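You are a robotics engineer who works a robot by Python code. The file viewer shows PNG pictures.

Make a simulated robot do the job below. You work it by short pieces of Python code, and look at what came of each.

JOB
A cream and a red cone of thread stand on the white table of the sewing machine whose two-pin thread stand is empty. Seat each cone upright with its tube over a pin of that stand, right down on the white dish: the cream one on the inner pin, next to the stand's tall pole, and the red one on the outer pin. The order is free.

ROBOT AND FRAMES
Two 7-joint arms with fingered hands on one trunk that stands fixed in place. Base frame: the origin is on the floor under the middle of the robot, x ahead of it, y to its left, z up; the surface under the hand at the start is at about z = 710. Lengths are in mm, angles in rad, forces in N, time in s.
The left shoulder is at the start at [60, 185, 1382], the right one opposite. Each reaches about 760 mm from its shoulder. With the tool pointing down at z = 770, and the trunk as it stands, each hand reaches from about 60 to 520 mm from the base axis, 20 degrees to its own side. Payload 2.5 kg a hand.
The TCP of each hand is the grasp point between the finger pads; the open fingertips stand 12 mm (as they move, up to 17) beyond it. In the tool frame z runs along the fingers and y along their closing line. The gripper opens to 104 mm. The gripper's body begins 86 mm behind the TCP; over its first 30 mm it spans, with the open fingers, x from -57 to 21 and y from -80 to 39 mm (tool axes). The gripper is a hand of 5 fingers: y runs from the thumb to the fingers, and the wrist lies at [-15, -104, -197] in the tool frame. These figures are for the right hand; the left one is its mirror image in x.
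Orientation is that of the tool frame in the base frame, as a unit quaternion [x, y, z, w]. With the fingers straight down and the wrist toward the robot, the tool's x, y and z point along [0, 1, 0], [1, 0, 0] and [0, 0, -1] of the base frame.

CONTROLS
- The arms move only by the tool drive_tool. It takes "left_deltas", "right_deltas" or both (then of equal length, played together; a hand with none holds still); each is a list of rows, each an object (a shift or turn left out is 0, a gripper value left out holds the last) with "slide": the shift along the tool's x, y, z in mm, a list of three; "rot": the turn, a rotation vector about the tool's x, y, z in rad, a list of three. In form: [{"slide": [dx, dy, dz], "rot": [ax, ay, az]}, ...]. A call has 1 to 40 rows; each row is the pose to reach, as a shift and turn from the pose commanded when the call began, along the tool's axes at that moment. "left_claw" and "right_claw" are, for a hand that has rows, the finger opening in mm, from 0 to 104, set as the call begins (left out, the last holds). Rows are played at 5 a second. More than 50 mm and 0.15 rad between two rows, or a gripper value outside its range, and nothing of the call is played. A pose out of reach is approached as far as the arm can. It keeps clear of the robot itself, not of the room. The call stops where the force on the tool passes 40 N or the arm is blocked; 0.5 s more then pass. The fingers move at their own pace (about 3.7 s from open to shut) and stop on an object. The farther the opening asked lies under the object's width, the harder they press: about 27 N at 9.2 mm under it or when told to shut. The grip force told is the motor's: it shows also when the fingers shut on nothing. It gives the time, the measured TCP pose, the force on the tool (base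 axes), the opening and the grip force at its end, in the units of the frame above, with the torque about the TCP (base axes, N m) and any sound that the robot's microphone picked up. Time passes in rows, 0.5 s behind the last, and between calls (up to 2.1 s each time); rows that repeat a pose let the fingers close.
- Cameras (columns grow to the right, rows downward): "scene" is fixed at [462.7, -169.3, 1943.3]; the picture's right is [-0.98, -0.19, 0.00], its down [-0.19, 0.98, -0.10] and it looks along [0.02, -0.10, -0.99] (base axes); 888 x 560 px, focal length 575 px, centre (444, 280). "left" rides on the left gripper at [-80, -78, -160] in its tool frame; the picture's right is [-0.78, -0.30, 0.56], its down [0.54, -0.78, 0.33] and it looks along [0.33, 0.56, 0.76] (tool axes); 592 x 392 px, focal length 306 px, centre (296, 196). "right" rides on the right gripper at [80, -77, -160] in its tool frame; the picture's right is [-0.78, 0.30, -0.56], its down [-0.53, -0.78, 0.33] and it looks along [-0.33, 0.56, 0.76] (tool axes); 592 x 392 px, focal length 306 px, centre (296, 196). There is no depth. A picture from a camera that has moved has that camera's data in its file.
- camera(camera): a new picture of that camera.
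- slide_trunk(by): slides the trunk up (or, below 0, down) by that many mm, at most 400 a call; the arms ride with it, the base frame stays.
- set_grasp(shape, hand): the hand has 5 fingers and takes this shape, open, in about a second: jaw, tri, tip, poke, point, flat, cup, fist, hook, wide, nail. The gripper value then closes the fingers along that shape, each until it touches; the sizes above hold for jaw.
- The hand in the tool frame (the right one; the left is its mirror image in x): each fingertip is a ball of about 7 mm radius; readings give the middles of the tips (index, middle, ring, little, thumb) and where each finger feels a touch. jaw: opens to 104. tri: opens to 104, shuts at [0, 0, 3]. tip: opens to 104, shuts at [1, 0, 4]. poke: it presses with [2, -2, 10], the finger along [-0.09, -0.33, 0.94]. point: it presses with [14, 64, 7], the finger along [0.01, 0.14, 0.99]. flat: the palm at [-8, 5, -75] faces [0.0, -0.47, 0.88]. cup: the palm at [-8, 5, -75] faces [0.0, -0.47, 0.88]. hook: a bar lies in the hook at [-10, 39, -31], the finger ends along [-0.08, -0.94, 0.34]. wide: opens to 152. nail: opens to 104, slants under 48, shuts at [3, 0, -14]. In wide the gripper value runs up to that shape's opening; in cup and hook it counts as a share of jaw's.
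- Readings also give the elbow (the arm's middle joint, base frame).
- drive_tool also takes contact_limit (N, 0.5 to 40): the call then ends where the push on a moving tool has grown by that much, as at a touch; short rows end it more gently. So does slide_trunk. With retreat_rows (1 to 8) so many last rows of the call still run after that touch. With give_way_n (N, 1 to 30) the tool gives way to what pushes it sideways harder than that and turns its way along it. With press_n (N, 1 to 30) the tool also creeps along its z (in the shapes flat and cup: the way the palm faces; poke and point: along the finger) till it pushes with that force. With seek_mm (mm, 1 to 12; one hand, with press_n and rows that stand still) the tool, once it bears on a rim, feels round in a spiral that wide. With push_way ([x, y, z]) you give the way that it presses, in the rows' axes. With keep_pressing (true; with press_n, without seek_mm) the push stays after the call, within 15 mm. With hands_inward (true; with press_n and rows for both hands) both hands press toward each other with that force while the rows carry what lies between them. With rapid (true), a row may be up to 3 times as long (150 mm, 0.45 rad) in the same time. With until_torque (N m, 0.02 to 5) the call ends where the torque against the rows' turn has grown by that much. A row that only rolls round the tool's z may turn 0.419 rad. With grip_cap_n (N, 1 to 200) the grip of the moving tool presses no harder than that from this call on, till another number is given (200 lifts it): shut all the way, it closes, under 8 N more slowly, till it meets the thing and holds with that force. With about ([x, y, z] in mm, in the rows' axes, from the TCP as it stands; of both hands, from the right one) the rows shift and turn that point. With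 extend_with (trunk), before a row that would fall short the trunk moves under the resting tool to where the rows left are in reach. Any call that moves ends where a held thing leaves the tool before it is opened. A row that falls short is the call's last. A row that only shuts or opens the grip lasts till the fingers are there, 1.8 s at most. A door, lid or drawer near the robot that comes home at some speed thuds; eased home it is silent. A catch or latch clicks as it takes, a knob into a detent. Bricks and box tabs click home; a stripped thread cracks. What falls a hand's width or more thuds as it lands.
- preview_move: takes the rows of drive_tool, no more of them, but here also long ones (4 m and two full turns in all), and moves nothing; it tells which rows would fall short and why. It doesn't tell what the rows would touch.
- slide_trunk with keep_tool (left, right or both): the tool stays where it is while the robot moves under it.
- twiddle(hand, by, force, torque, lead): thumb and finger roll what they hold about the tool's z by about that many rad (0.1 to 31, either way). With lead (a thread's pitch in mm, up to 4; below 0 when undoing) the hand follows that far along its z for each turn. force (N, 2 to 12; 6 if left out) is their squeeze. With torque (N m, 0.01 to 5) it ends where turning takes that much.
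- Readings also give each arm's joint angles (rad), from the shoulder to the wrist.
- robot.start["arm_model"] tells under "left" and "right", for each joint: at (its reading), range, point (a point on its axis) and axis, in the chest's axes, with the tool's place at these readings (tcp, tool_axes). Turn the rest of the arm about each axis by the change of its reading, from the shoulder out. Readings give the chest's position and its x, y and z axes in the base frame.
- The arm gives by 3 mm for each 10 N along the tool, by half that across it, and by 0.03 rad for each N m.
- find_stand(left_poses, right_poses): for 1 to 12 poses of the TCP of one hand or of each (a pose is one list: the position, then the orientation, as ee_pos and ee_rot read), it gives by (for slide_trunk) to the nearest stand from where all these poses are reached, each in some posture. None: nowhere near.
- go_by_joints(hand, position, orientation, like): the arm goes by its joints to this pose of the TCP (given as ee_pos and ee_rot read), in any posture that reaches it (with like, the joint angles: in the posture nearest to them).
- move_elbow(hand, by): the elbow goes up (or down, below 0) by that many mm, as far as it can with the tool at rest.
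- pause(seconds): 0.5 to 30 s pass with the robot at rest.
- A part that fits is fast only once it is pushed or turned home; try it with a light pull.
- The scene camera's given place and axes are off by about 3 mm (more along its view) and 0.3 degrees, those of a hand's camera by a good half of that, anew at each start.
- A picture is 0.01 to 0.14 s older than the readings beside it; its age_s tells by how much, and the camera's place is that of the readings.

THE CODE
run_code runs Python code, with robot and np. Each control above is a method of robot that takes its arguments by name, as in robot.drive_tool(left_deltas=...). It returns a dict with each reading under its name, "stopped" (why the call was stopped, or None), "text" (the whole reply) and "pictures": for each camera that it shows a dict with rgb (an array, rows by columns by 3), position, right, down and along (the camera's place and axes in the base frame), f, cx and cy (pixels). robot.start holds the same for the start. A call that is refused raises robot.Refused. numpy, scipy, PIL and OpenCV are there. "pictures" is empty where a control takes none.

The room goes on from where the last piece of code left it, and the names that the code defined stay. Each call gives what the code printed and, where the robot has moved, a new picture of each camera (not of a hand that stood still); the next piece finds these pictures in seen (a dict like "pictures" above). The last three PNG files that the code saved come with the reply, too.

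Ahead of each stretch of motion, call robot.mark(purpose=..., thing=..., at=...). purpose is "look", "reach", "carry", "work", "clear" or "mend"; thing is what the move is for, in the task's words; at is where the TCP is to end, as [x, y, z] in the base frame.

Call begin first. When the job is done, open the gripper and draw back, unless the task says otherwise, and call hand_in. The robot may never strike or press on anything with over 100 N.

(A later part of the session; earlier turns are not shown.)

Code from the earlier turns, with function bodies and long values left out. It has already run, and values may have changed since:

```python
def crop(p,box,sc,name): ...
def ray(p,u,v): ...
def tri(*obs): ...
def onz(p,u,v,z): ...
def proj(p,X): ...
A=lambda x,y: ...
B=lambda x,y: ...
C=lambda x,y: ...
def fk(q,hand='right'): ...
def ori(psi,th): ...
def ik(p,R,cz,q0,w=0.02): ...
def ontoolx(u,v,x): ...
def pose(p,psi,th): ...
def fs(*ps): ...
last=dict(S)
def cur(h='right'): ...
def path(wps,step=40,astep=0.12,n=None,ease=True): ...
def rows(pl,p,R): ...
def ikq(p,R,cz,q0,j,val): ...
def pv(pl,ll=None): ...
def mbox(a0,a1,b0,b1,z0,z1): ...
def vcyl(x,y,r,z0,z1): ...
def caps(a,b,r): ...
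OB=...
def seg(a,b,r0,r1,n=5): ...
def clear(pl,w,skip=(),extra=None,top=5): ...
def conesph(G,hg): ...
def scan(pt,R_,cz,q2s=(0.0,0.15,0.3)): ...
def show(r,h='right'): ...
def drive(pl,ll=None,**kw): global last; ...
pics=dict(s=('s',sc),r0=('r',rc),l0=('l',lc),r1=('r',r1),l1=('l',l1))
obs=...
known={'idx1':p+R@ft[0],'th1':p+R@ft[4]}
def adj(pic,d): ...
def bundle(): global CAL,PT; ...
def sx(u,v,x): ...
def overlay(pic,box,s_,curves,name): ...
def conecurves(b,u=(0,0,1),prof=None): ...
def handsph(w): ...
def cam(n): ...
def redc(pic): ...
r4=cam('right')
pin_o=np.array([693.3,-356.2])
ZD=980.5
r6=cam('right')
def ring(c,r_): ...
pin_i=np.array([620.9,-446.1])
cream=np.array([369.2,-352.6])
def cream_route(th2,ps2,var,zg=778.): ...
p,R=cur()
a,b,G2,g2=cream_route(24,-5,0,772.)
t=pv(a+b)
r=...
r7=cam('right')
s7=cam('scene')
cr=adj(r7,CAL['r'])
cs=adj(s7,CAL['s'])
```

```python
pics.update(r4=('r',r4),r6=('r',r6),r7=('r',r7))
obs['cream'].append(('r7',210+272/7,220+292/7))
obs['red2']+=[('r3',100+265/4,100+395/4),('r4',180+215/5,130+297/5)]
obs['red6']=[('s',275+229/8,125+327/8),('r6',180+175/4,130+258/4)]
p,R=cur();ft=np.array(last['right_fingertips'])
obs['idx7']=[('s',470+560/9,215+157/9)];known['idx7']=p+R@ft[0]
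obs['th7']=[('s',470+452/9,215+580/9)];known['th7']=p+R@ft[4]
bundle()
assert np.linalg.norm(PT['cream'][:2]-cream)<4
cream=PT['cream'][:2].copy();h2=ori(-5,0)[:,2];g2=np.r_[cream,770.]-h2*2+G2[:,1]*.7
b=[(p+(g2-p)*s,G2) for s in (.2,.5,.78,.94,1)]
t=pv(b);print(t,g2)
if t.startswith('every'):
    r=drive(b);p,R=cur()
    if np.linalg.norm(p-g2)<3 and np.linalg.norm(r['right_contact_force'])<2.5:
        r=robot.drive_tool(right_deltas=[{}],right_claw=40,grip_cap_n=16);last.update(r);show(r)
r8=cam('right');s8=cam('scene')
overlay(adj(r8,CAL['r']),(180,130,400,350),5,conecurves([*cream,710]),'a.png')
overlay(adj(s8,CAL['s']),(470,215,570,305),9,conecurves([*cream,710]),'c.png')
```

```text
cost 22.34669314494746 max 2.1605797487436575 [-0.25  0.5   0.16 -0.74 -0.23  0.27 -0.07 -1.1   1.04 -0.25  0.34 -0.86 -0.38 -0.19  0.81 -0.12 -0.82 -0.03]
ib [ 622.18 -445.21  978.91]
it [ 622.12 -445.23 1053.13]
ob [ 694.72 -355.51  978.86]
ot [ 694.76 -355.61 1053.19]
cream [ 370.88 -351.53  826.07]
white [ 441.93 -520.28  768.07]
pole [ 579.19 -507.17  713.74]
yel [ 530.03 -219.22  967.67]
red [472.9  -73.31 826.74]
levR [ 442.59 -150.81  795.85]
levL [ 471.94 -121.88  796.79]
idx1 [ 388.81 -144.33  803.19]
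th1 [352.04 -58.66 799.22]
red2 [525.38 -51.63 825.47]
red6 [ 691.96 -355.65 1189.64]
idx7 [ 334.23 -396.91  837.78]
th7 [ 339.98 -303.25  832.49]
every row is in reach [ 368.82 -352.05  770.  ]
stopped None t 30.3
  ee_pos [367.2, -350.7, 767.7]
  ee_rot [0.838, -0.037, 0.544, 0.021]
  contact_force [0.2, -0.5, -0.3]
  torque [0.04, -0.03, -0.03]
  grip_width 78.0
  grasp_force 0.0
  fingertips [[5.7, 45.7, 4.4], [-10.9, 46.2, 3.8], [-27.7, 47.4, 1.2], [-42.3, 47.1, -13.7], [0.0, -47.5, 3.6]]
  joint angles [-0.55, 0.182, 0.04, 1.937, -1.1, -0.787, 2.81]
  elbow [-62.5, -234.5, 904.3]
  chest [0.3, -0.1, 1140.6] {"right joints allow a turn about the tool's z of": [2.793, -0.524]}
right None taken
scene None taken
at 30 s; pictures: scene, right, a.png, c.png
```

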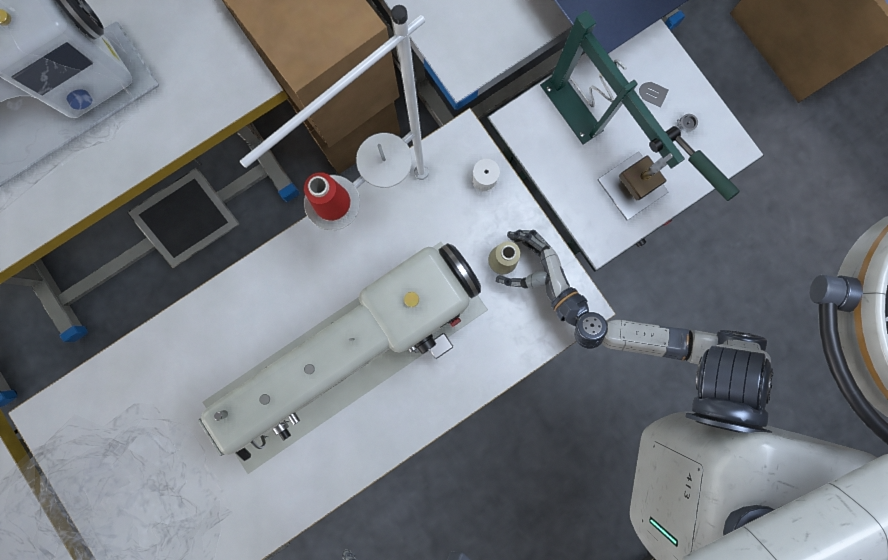

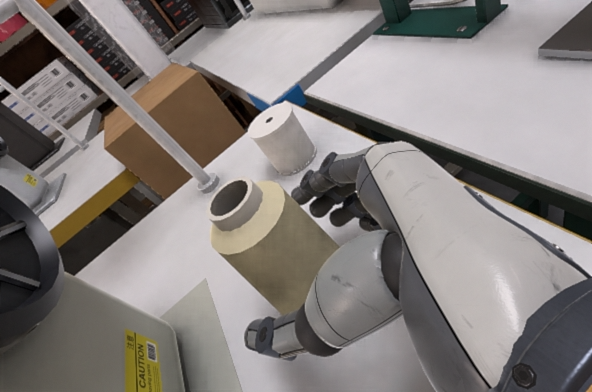

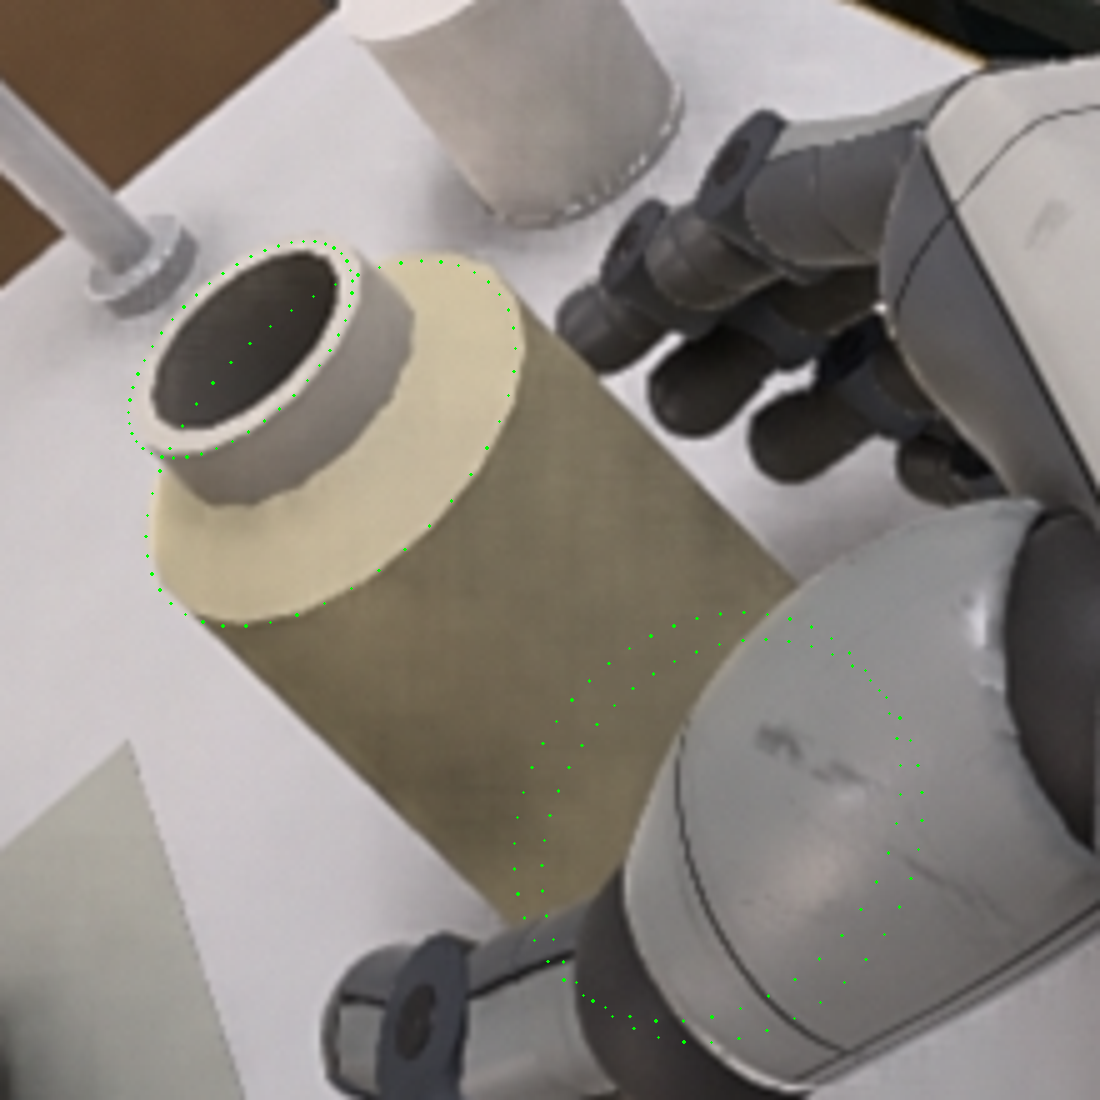

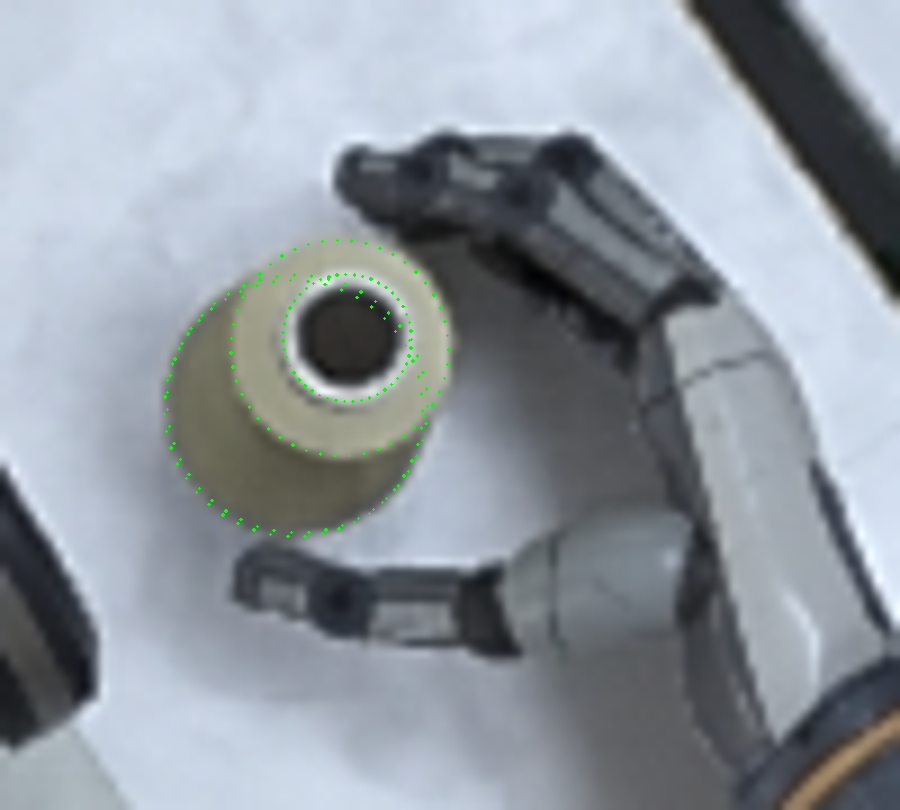

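```python
r=robot.drive_tool(right_deltas=[{}],right_claw=40,grip_cap_n=16);last.update(r);show(r)
p,R=cur();tc=r['right_touch']
assert tc[0] and tc[1] and tc[4] and r['right_grip_width']>42
cb=R.T@(np.r_[cream,710]-p);cb[1]=(tc[0][1]+tc[4][1])/2;cu=R.T@np.array([0,0,1.]);print(cb,cu)
pin_i=np.array([621.5,-445.2]);Gi=ori(-43,24.5)
hov=np.r_[pin_i,1074]-Gi@cb;seat=np.r_[pin_i,ZD]-Gi@cb
c=path([(p,R),(p+[5,-12,60],G2),([420,-405,980],ori(-10,24)),([525,-398,1120],ori(-28,24)),(hov,Gi)],step=34)
t=pv(c+[(seat-[0,0,6],Gi)]);print(len(c),t,clear(c,50,skip=('cream','table'),extra=conesph(G2,58)))
if t.startswith('every'):
    robot.mark(purpose='carry',thing='cream cone of thread',at=seat.tolist())
    r=drive(c)
    r9=cam('right');s9=cam('scene');p,R=cur();cr=adj(r9,CAL['r']);cs=adj(s9,CAL['s'])
    cv_=conecurves(p+R@cb,R@cu)+[ring([*pin_i,ZD],47.5),[[*pin_i,z] for z in range(980,1056,5)],[[579,-507.2,z] for z in range(1000,1300,10)]]+conecurves([693,-354.5,980])
    overlay(cr,(0,100,470,392),3,cv_,'a.png')
    overlay(cs,(325,75,455,200),8,cv_,'b.png')
```

```text
stopped None t 31.8
  ee_pos [367.2, -350.8, 768.0]
  ee_rot [0.838, -0.037, 0.545, 0.02]
  contact_force [-0.2, -0.1, 1.4]
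  torque [-0.04, 0.0, 0.02]
  grip_width 44.1
  grasp_force 14.4
  fingertips [[5.4, 29.1, 3.4], [-10.3, 31.0, 3.4], [-28.6, 28.7, 0.1], [-42.6, 26.1, -12.1], [1.6, -32.1, 2.6]]
  joint angles [-0.55, 0.182, 0.04, 1.939, -1.1, -0.789, 2.808]
  elbow [-62.5, -234.5, 904.3]
  chest [0.3, -0.1, 1140.6] {'left_mean force': [-0.1, -0.05, -0.13], 'right_mean force': [-0.03, 0.03, 0.32], 'right_touch': [[6.0, 24.0, 3.8], [-11.9, 26.3, 4.0], [-26.9, 24.2, 3.1], None, [0.2, -27.2, 3.2]], "right joints allow a turn about the tool's z of": [2.793, -0.524]}
[-51.5   -1.6   26.94] [ 0.91 -0.01 -0.41]
17 every row is in reach [('pini', (17, 16)), ('pole', (21, 17)), ('wheel', (45, 9)), ('red', (55, 17)), ('body', (69, 10))]
stopped None t 35.7
  ee_pos [619.3, -443.6, 1133.4]
  ee_rot [0.782, -0.307, 0.503, 0.203]
  contact_force [0.3, -0.7, -1.4]
  torque [0.02, 0.0, 0.02]
  grip_width 44.8
  grasp_force 13.6
  fingertips [[6.0, 28.3, 4.3], [-10.7, 29.9, 4.3], [-28.6, 28.7, 0.1], [-43.6, 24.6, -12.5], [1.6, -32.1, 2.6]]
  joint angles [1.295, 0.194, -0.178, 0.822, -0.962, -1.628, 2.328]
  elbow [321.1, -232.1, 1084.2]
  chest [0.3, -0.2, 1139.9] {'right_touch': [[6.0, 24.0, 4.4], [-12.0, 25.6, 3.4], [-27.5, 23.9, 2.7], None, [-0.6, -26.5, 3.6]], "right joints allow a turn about the tool's z of": [0.698, -5.061]}
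right None taken
scene None taken
at 36 s; pictures: scene, right, a.png, b.png
```

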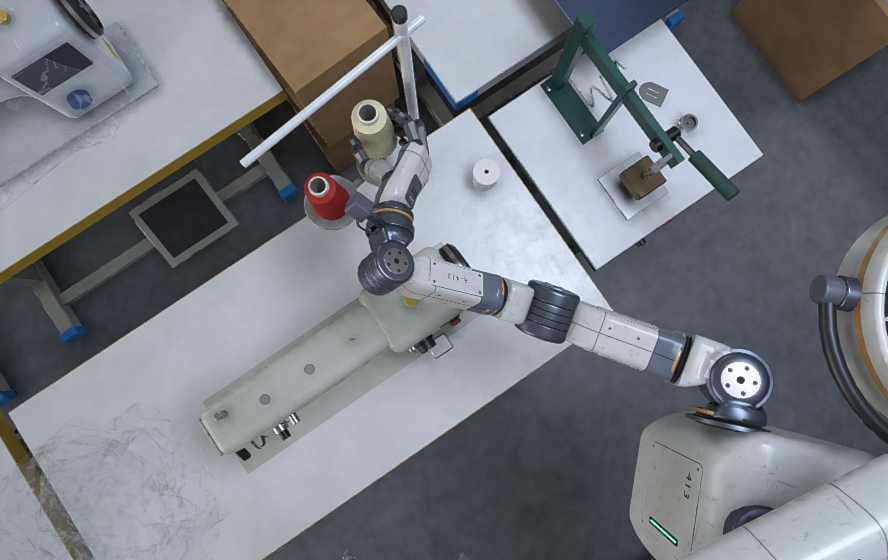

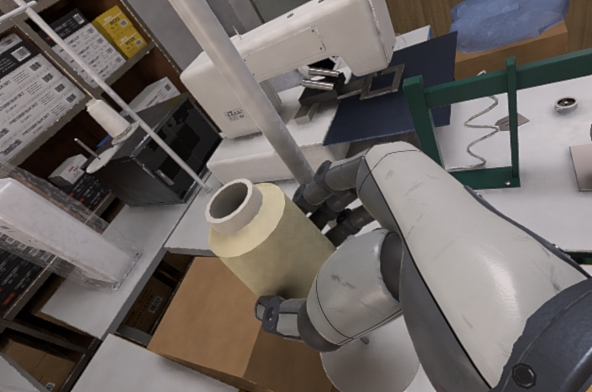

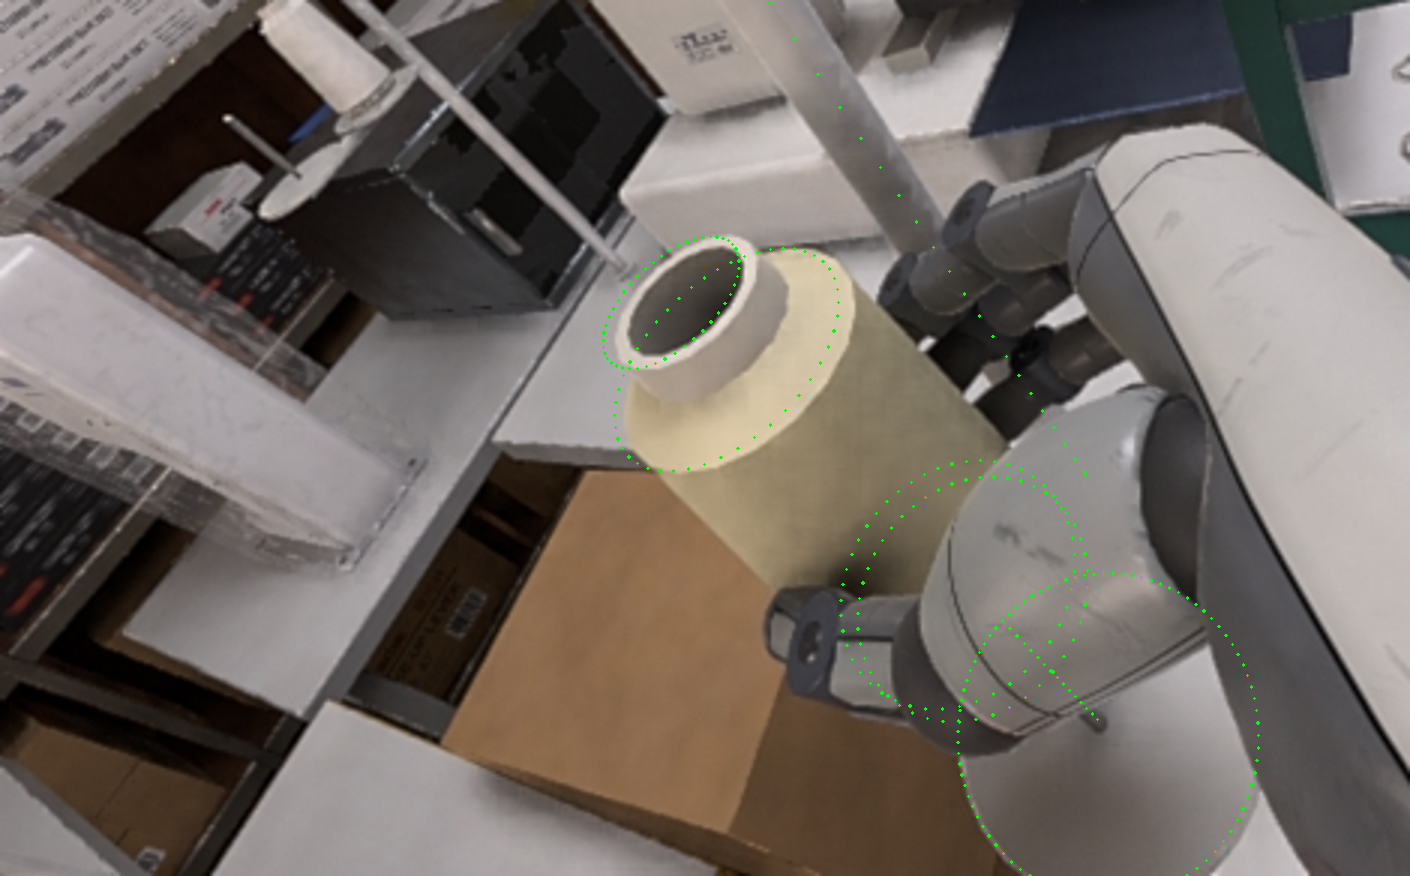

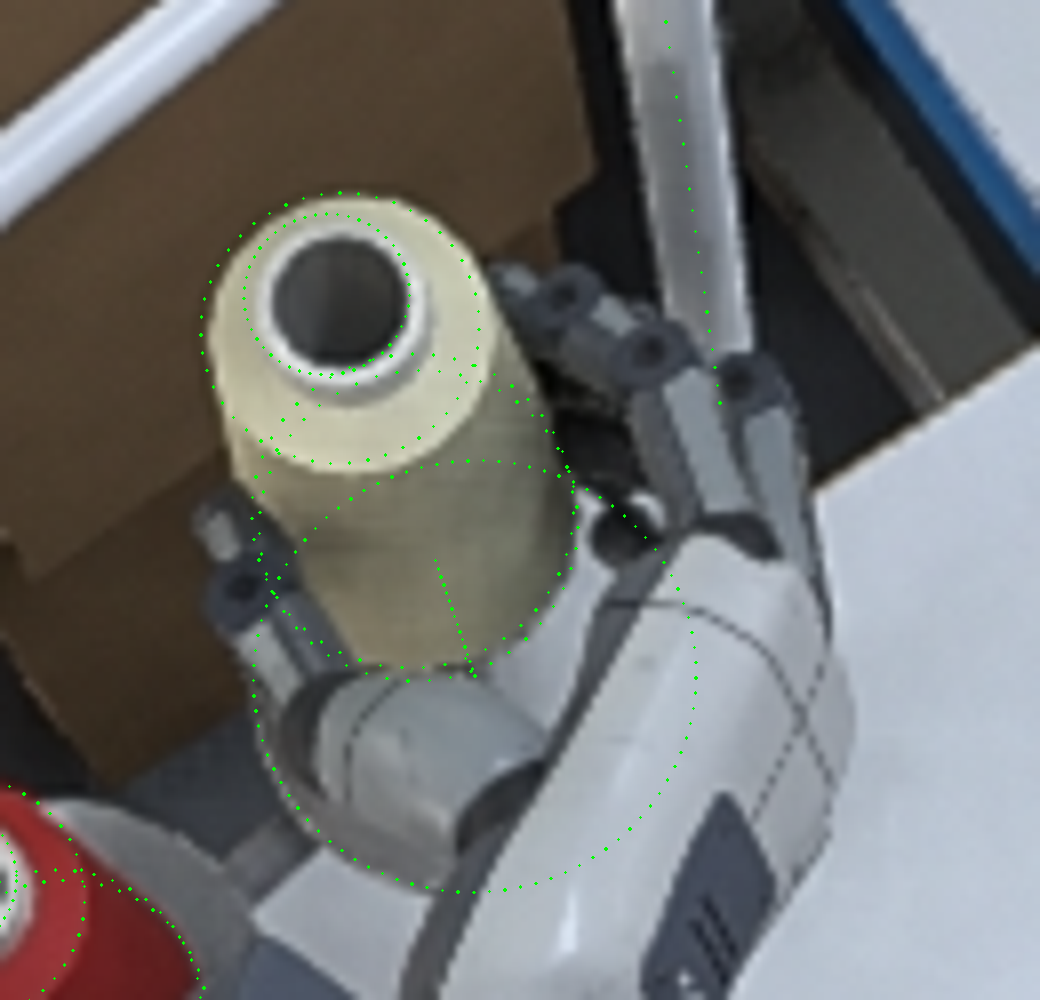

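```python
p,R=cur();print(p+R@cb)
Gi=ori(-43,25.2)
d=[(np.r_[pin_i,z]-Gi@cb,Gi) for z in np.r_[1066,np.arange(1060,974,-5)]]
t=pv(d);print(t,clear(d,50))
if t.startswith('every'):
    r=drive(d,contact_limit=4)
    p,R=cur();print('base',p+R@cb)
```

```text
[ 622.5  -445.1  1075.37]
every row is in reach [('dishi', (12, 19)), ('pini', (19, 14)), ('pole', (20, 1)), ('red', (39, 7)), ('disho', (54, 19))]
stopped stopped in row 19 (right hand): the force on the tool changed by as much as was asked; the commanded pose now lies on the row's line, as far along as the tool got t 40.4
  ee_pos [617.9, -445.0, 1039.0]
  ee_rot [0.786, -0.309, 0.499, 0.195]
  contact_force [-1.3, 0.1, 1.3]
  torque [-0.03, 0.04, 0.01]
  grip_width 44.8
  grasp_force 14.2
  fingertips [[6.4, 28.0, 4.5], [-10.7, 29.9, 4.3], [-26.8, 29.1, 0.2], [-43.6, 24.6, -12.5], [1.6, -32.1, 2.6]]
  joint angles [1.094, 0.192, -0.15, 0.855, -0.956, -1.569, 2.477]
  elbow [304.4, -234.3, 1036.1]
  chest [0.3, -0.1, 1139.9] {'right_touch': [[5.8, 24.1, 4.5], [-10.5, 24.4, 4.5], [-26.0, 24.4, 2.7], None, [0.5, -27.0, 2.9]], "right joints allow a turn about the tool's z of": [0.873, -2.793], 'stopped in row 19 (right hand)': "the force on the tool changed by as much as was asked; the commanded pose now lies on the row's line, as far along as the tool got"}
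base [ 620.84 -445.4   980.94]
at 40 s; pictures: scene, right
```

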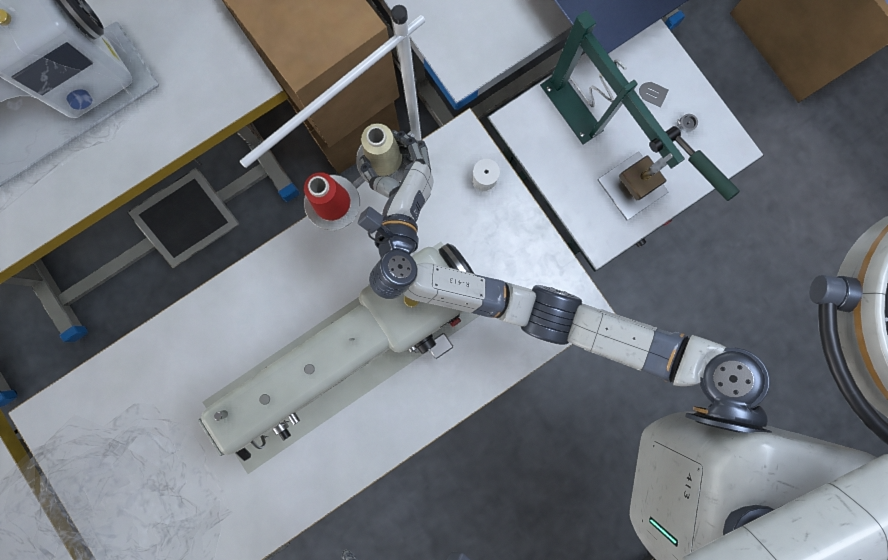

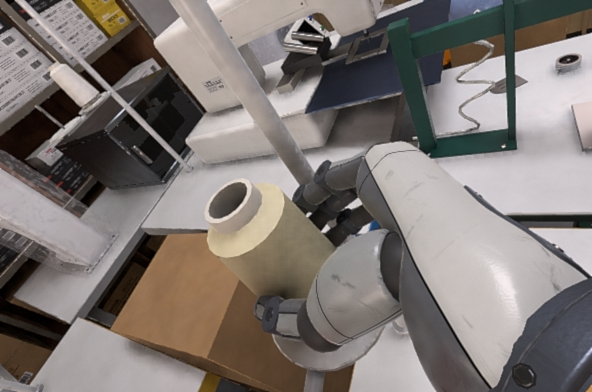

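```python
p,R=cur();hi=ori(-43,0)[:,2];OB['cream']=vcyl(621,-445.4,28.5,980,1097)
end=np.array([470,-385,1075.])
def away(): 
    p,R=cur();return path([(p,R),(p-hi*60+[0,0,12],R),(end,ori(-15,25))],step=28,astep=.1)
a=away();t=pv(a);print(len(a),t,clear([(p,R)]+a,72))
if t.startswith('every'):
    robot.mark(purpose='clear',thing='cream cone of thread',at=end.tolist())
    r=robot.drive_tool(right_deltas=[{}],right_claw=71);last.update(r);show(r)
    if r['right_grip_width']>65:
        r=drive(away())
r10=cam('right');s10=cam('scene')
cv_=conecurves([*pin_i,980])+conecurves([*pin_o,980])
overlay(adj(s10,CAL['s']),(290,110,430,240),7,cv_,'a.png')
cr=adj(r10,CAL['r']);print(proj(cr,[[*pin_i,980],[*pin_o,980]]))
overlay(cr,(0,40,330,330),4,cv_,'b.png')
```

```text
10 every row is in reach [('cream', (5, 1)), ('pole', (14, 1)), ('dishi', (19, 1)), ('pini', (30, 1)), ('red', (33, 1))]
stopped None t 41.5
  ee_pos [618.0, -444.9, 1038.6]
  ee_rot [0.786, -0.31, 0.499, 0.194]
  contact_force [-0.1, -0.5, 0.1]
  torque [0.01, -0.01, -0.01]
  grip_width 70.2
  grasp_force 0.0
  fingertips [[6.0, 42.8, 3.8], [-10.5, 43.2, 4.2], [-27.8, 42.9, -0.6], [-42.8, 45.4, -12.7], [0.2, -44.3, 3.1]]
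  joint angles [1.094, 0.192, -0.15, 0.855, -0.955, -1.569, 2.477]
  elbow [304.4, -234.3, 1036.1]
  chest [0.3, -0.1, 1139.9] {'left_mean force': [-0.07, 0.11, -0.11], 'right_mean force': [-0.06, -0.12, 0.41], "right joints allow a turn about the tool's z of": [0.873, -2.793]}
stopped None t 43.9
  ee_pos [471.5, -385.3, 1076.2]
  ee_rot [0.837, -0.109, 0.532, 0.073]
  contact_force [0.1, 0.3, 1.0]
  torque [0.02, -0.01, -0.01]
  grip_width 70.3
  grasp_force 0.0
  fingertips [[6.0, 42.8, 3.8], [-10.5, 43.2, 4.2], [-27.8, 42.9, -0.6], [-42.8, 45.4, -12.7], [0.2, -44.3, 3.1]]
  joint angles [0.476, 0.276, 0.08, 2.25, -0.609, -1.744, 1.703]
  elbow [195.6, -257.1, 918.0]
  chest [0.3, -0.1, 1140.1] {"right joints allow a turn about the tool's z of": [4.538, -6.283]}
right None taken
scene None taken
[[219.26 277.68]
 [143.39 368.04]]
at 44 s; pictures: scene, right, a.png, b.png
```

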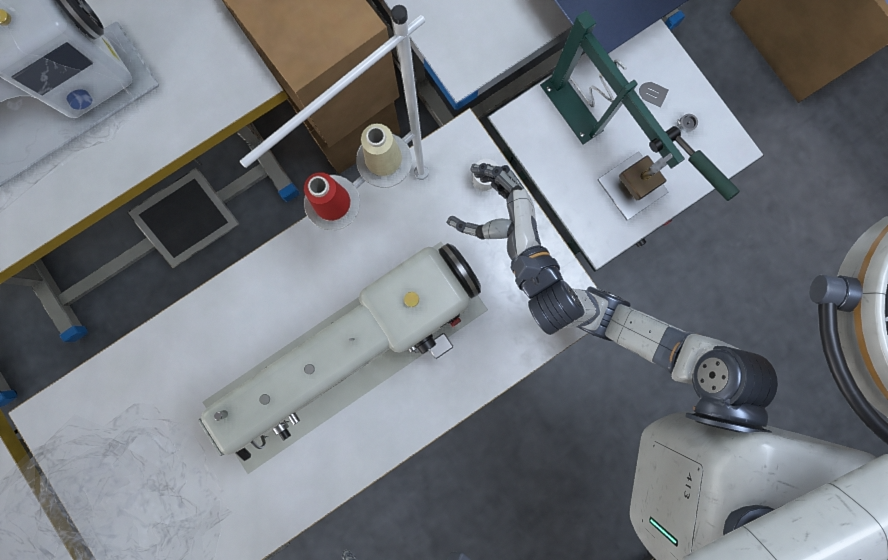

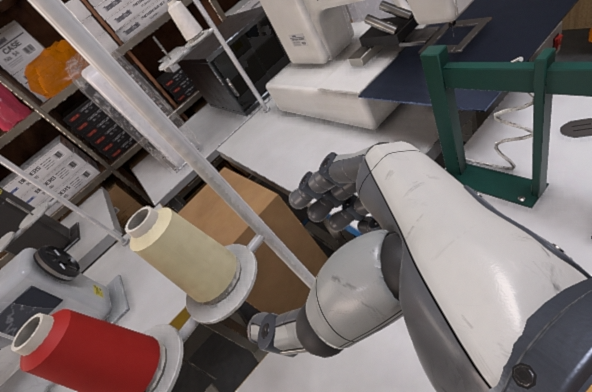

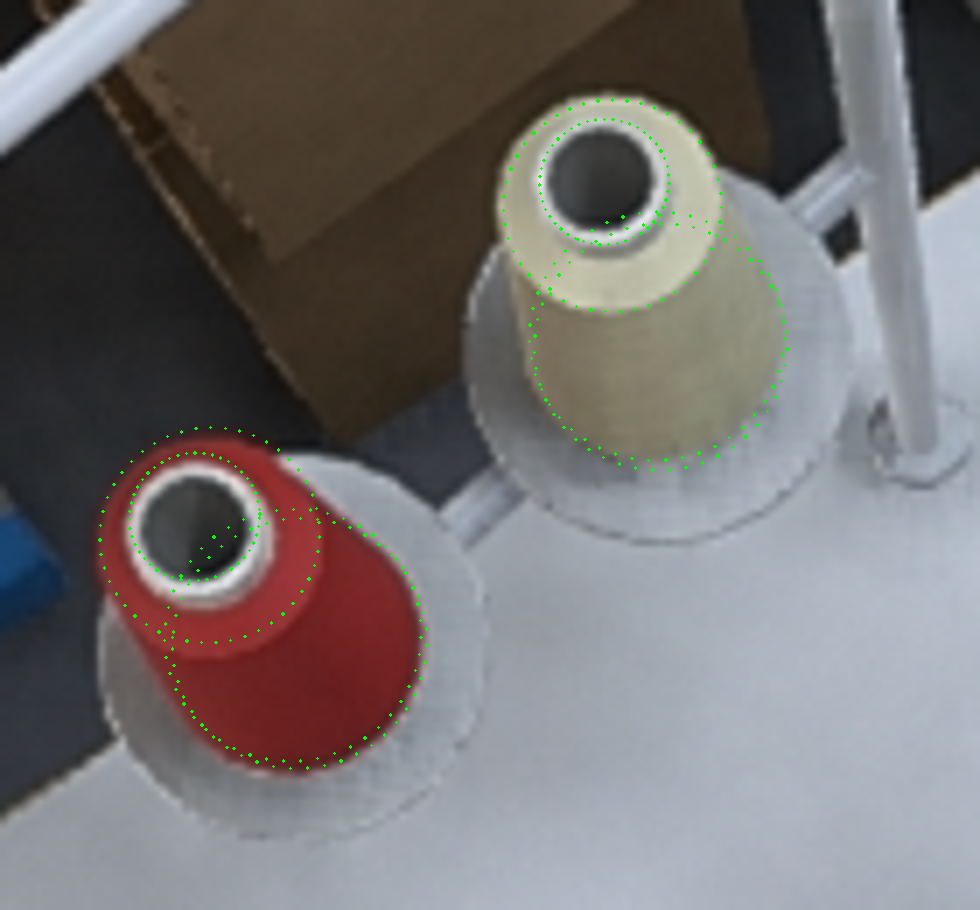

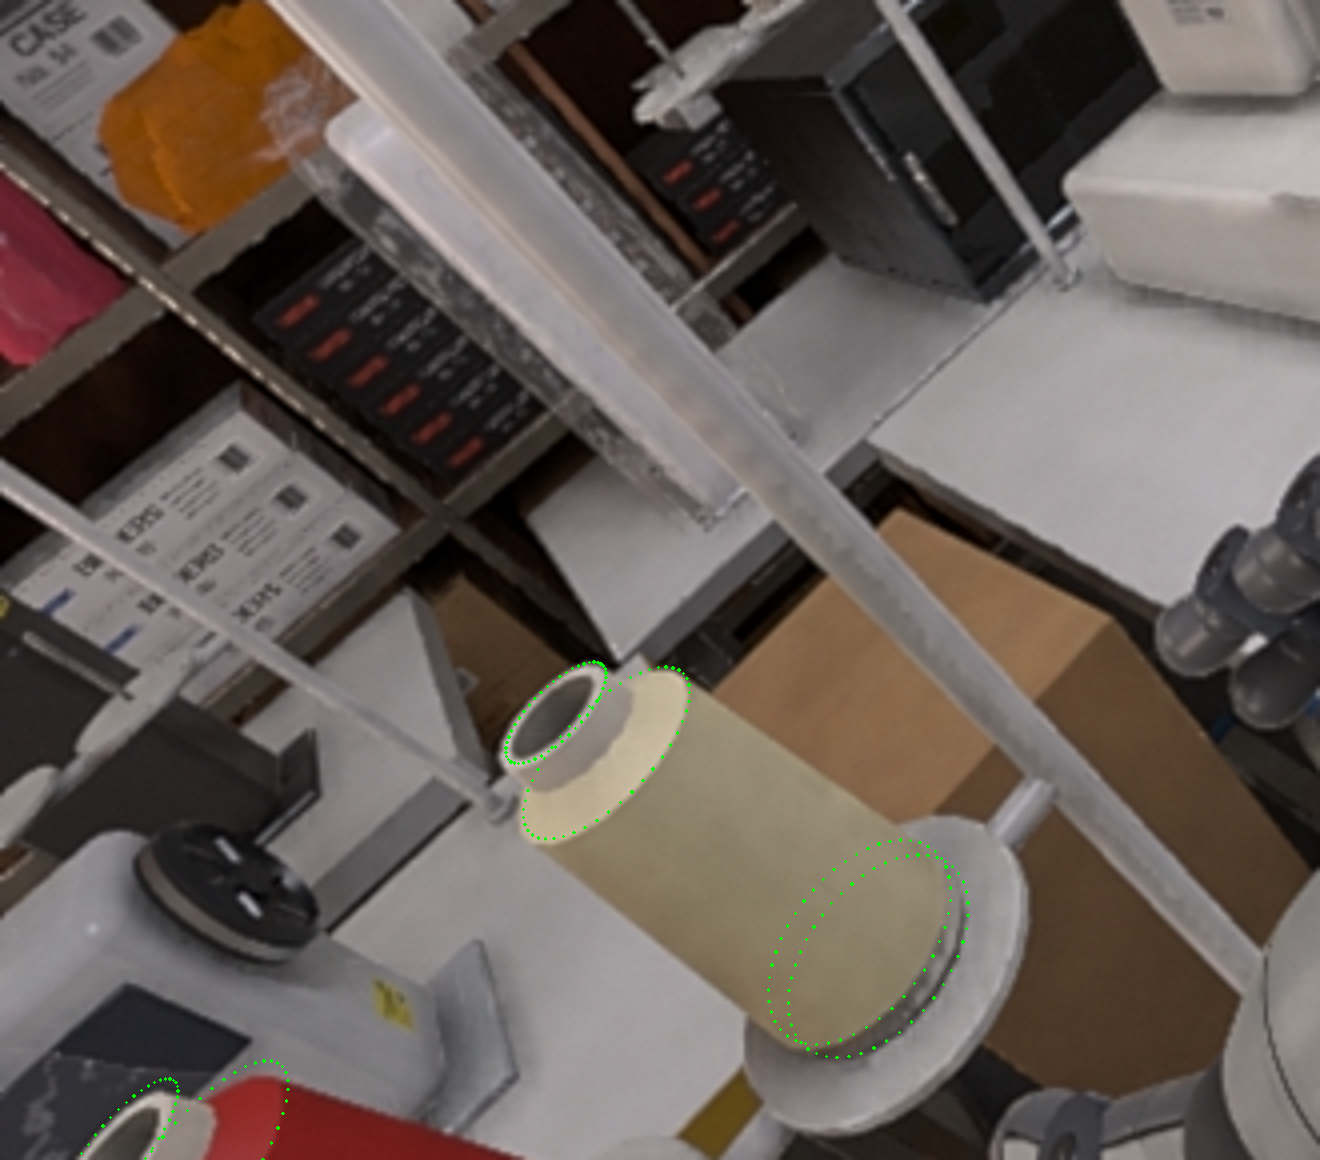

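Request:
hand_in()

```text
Handed in.
```

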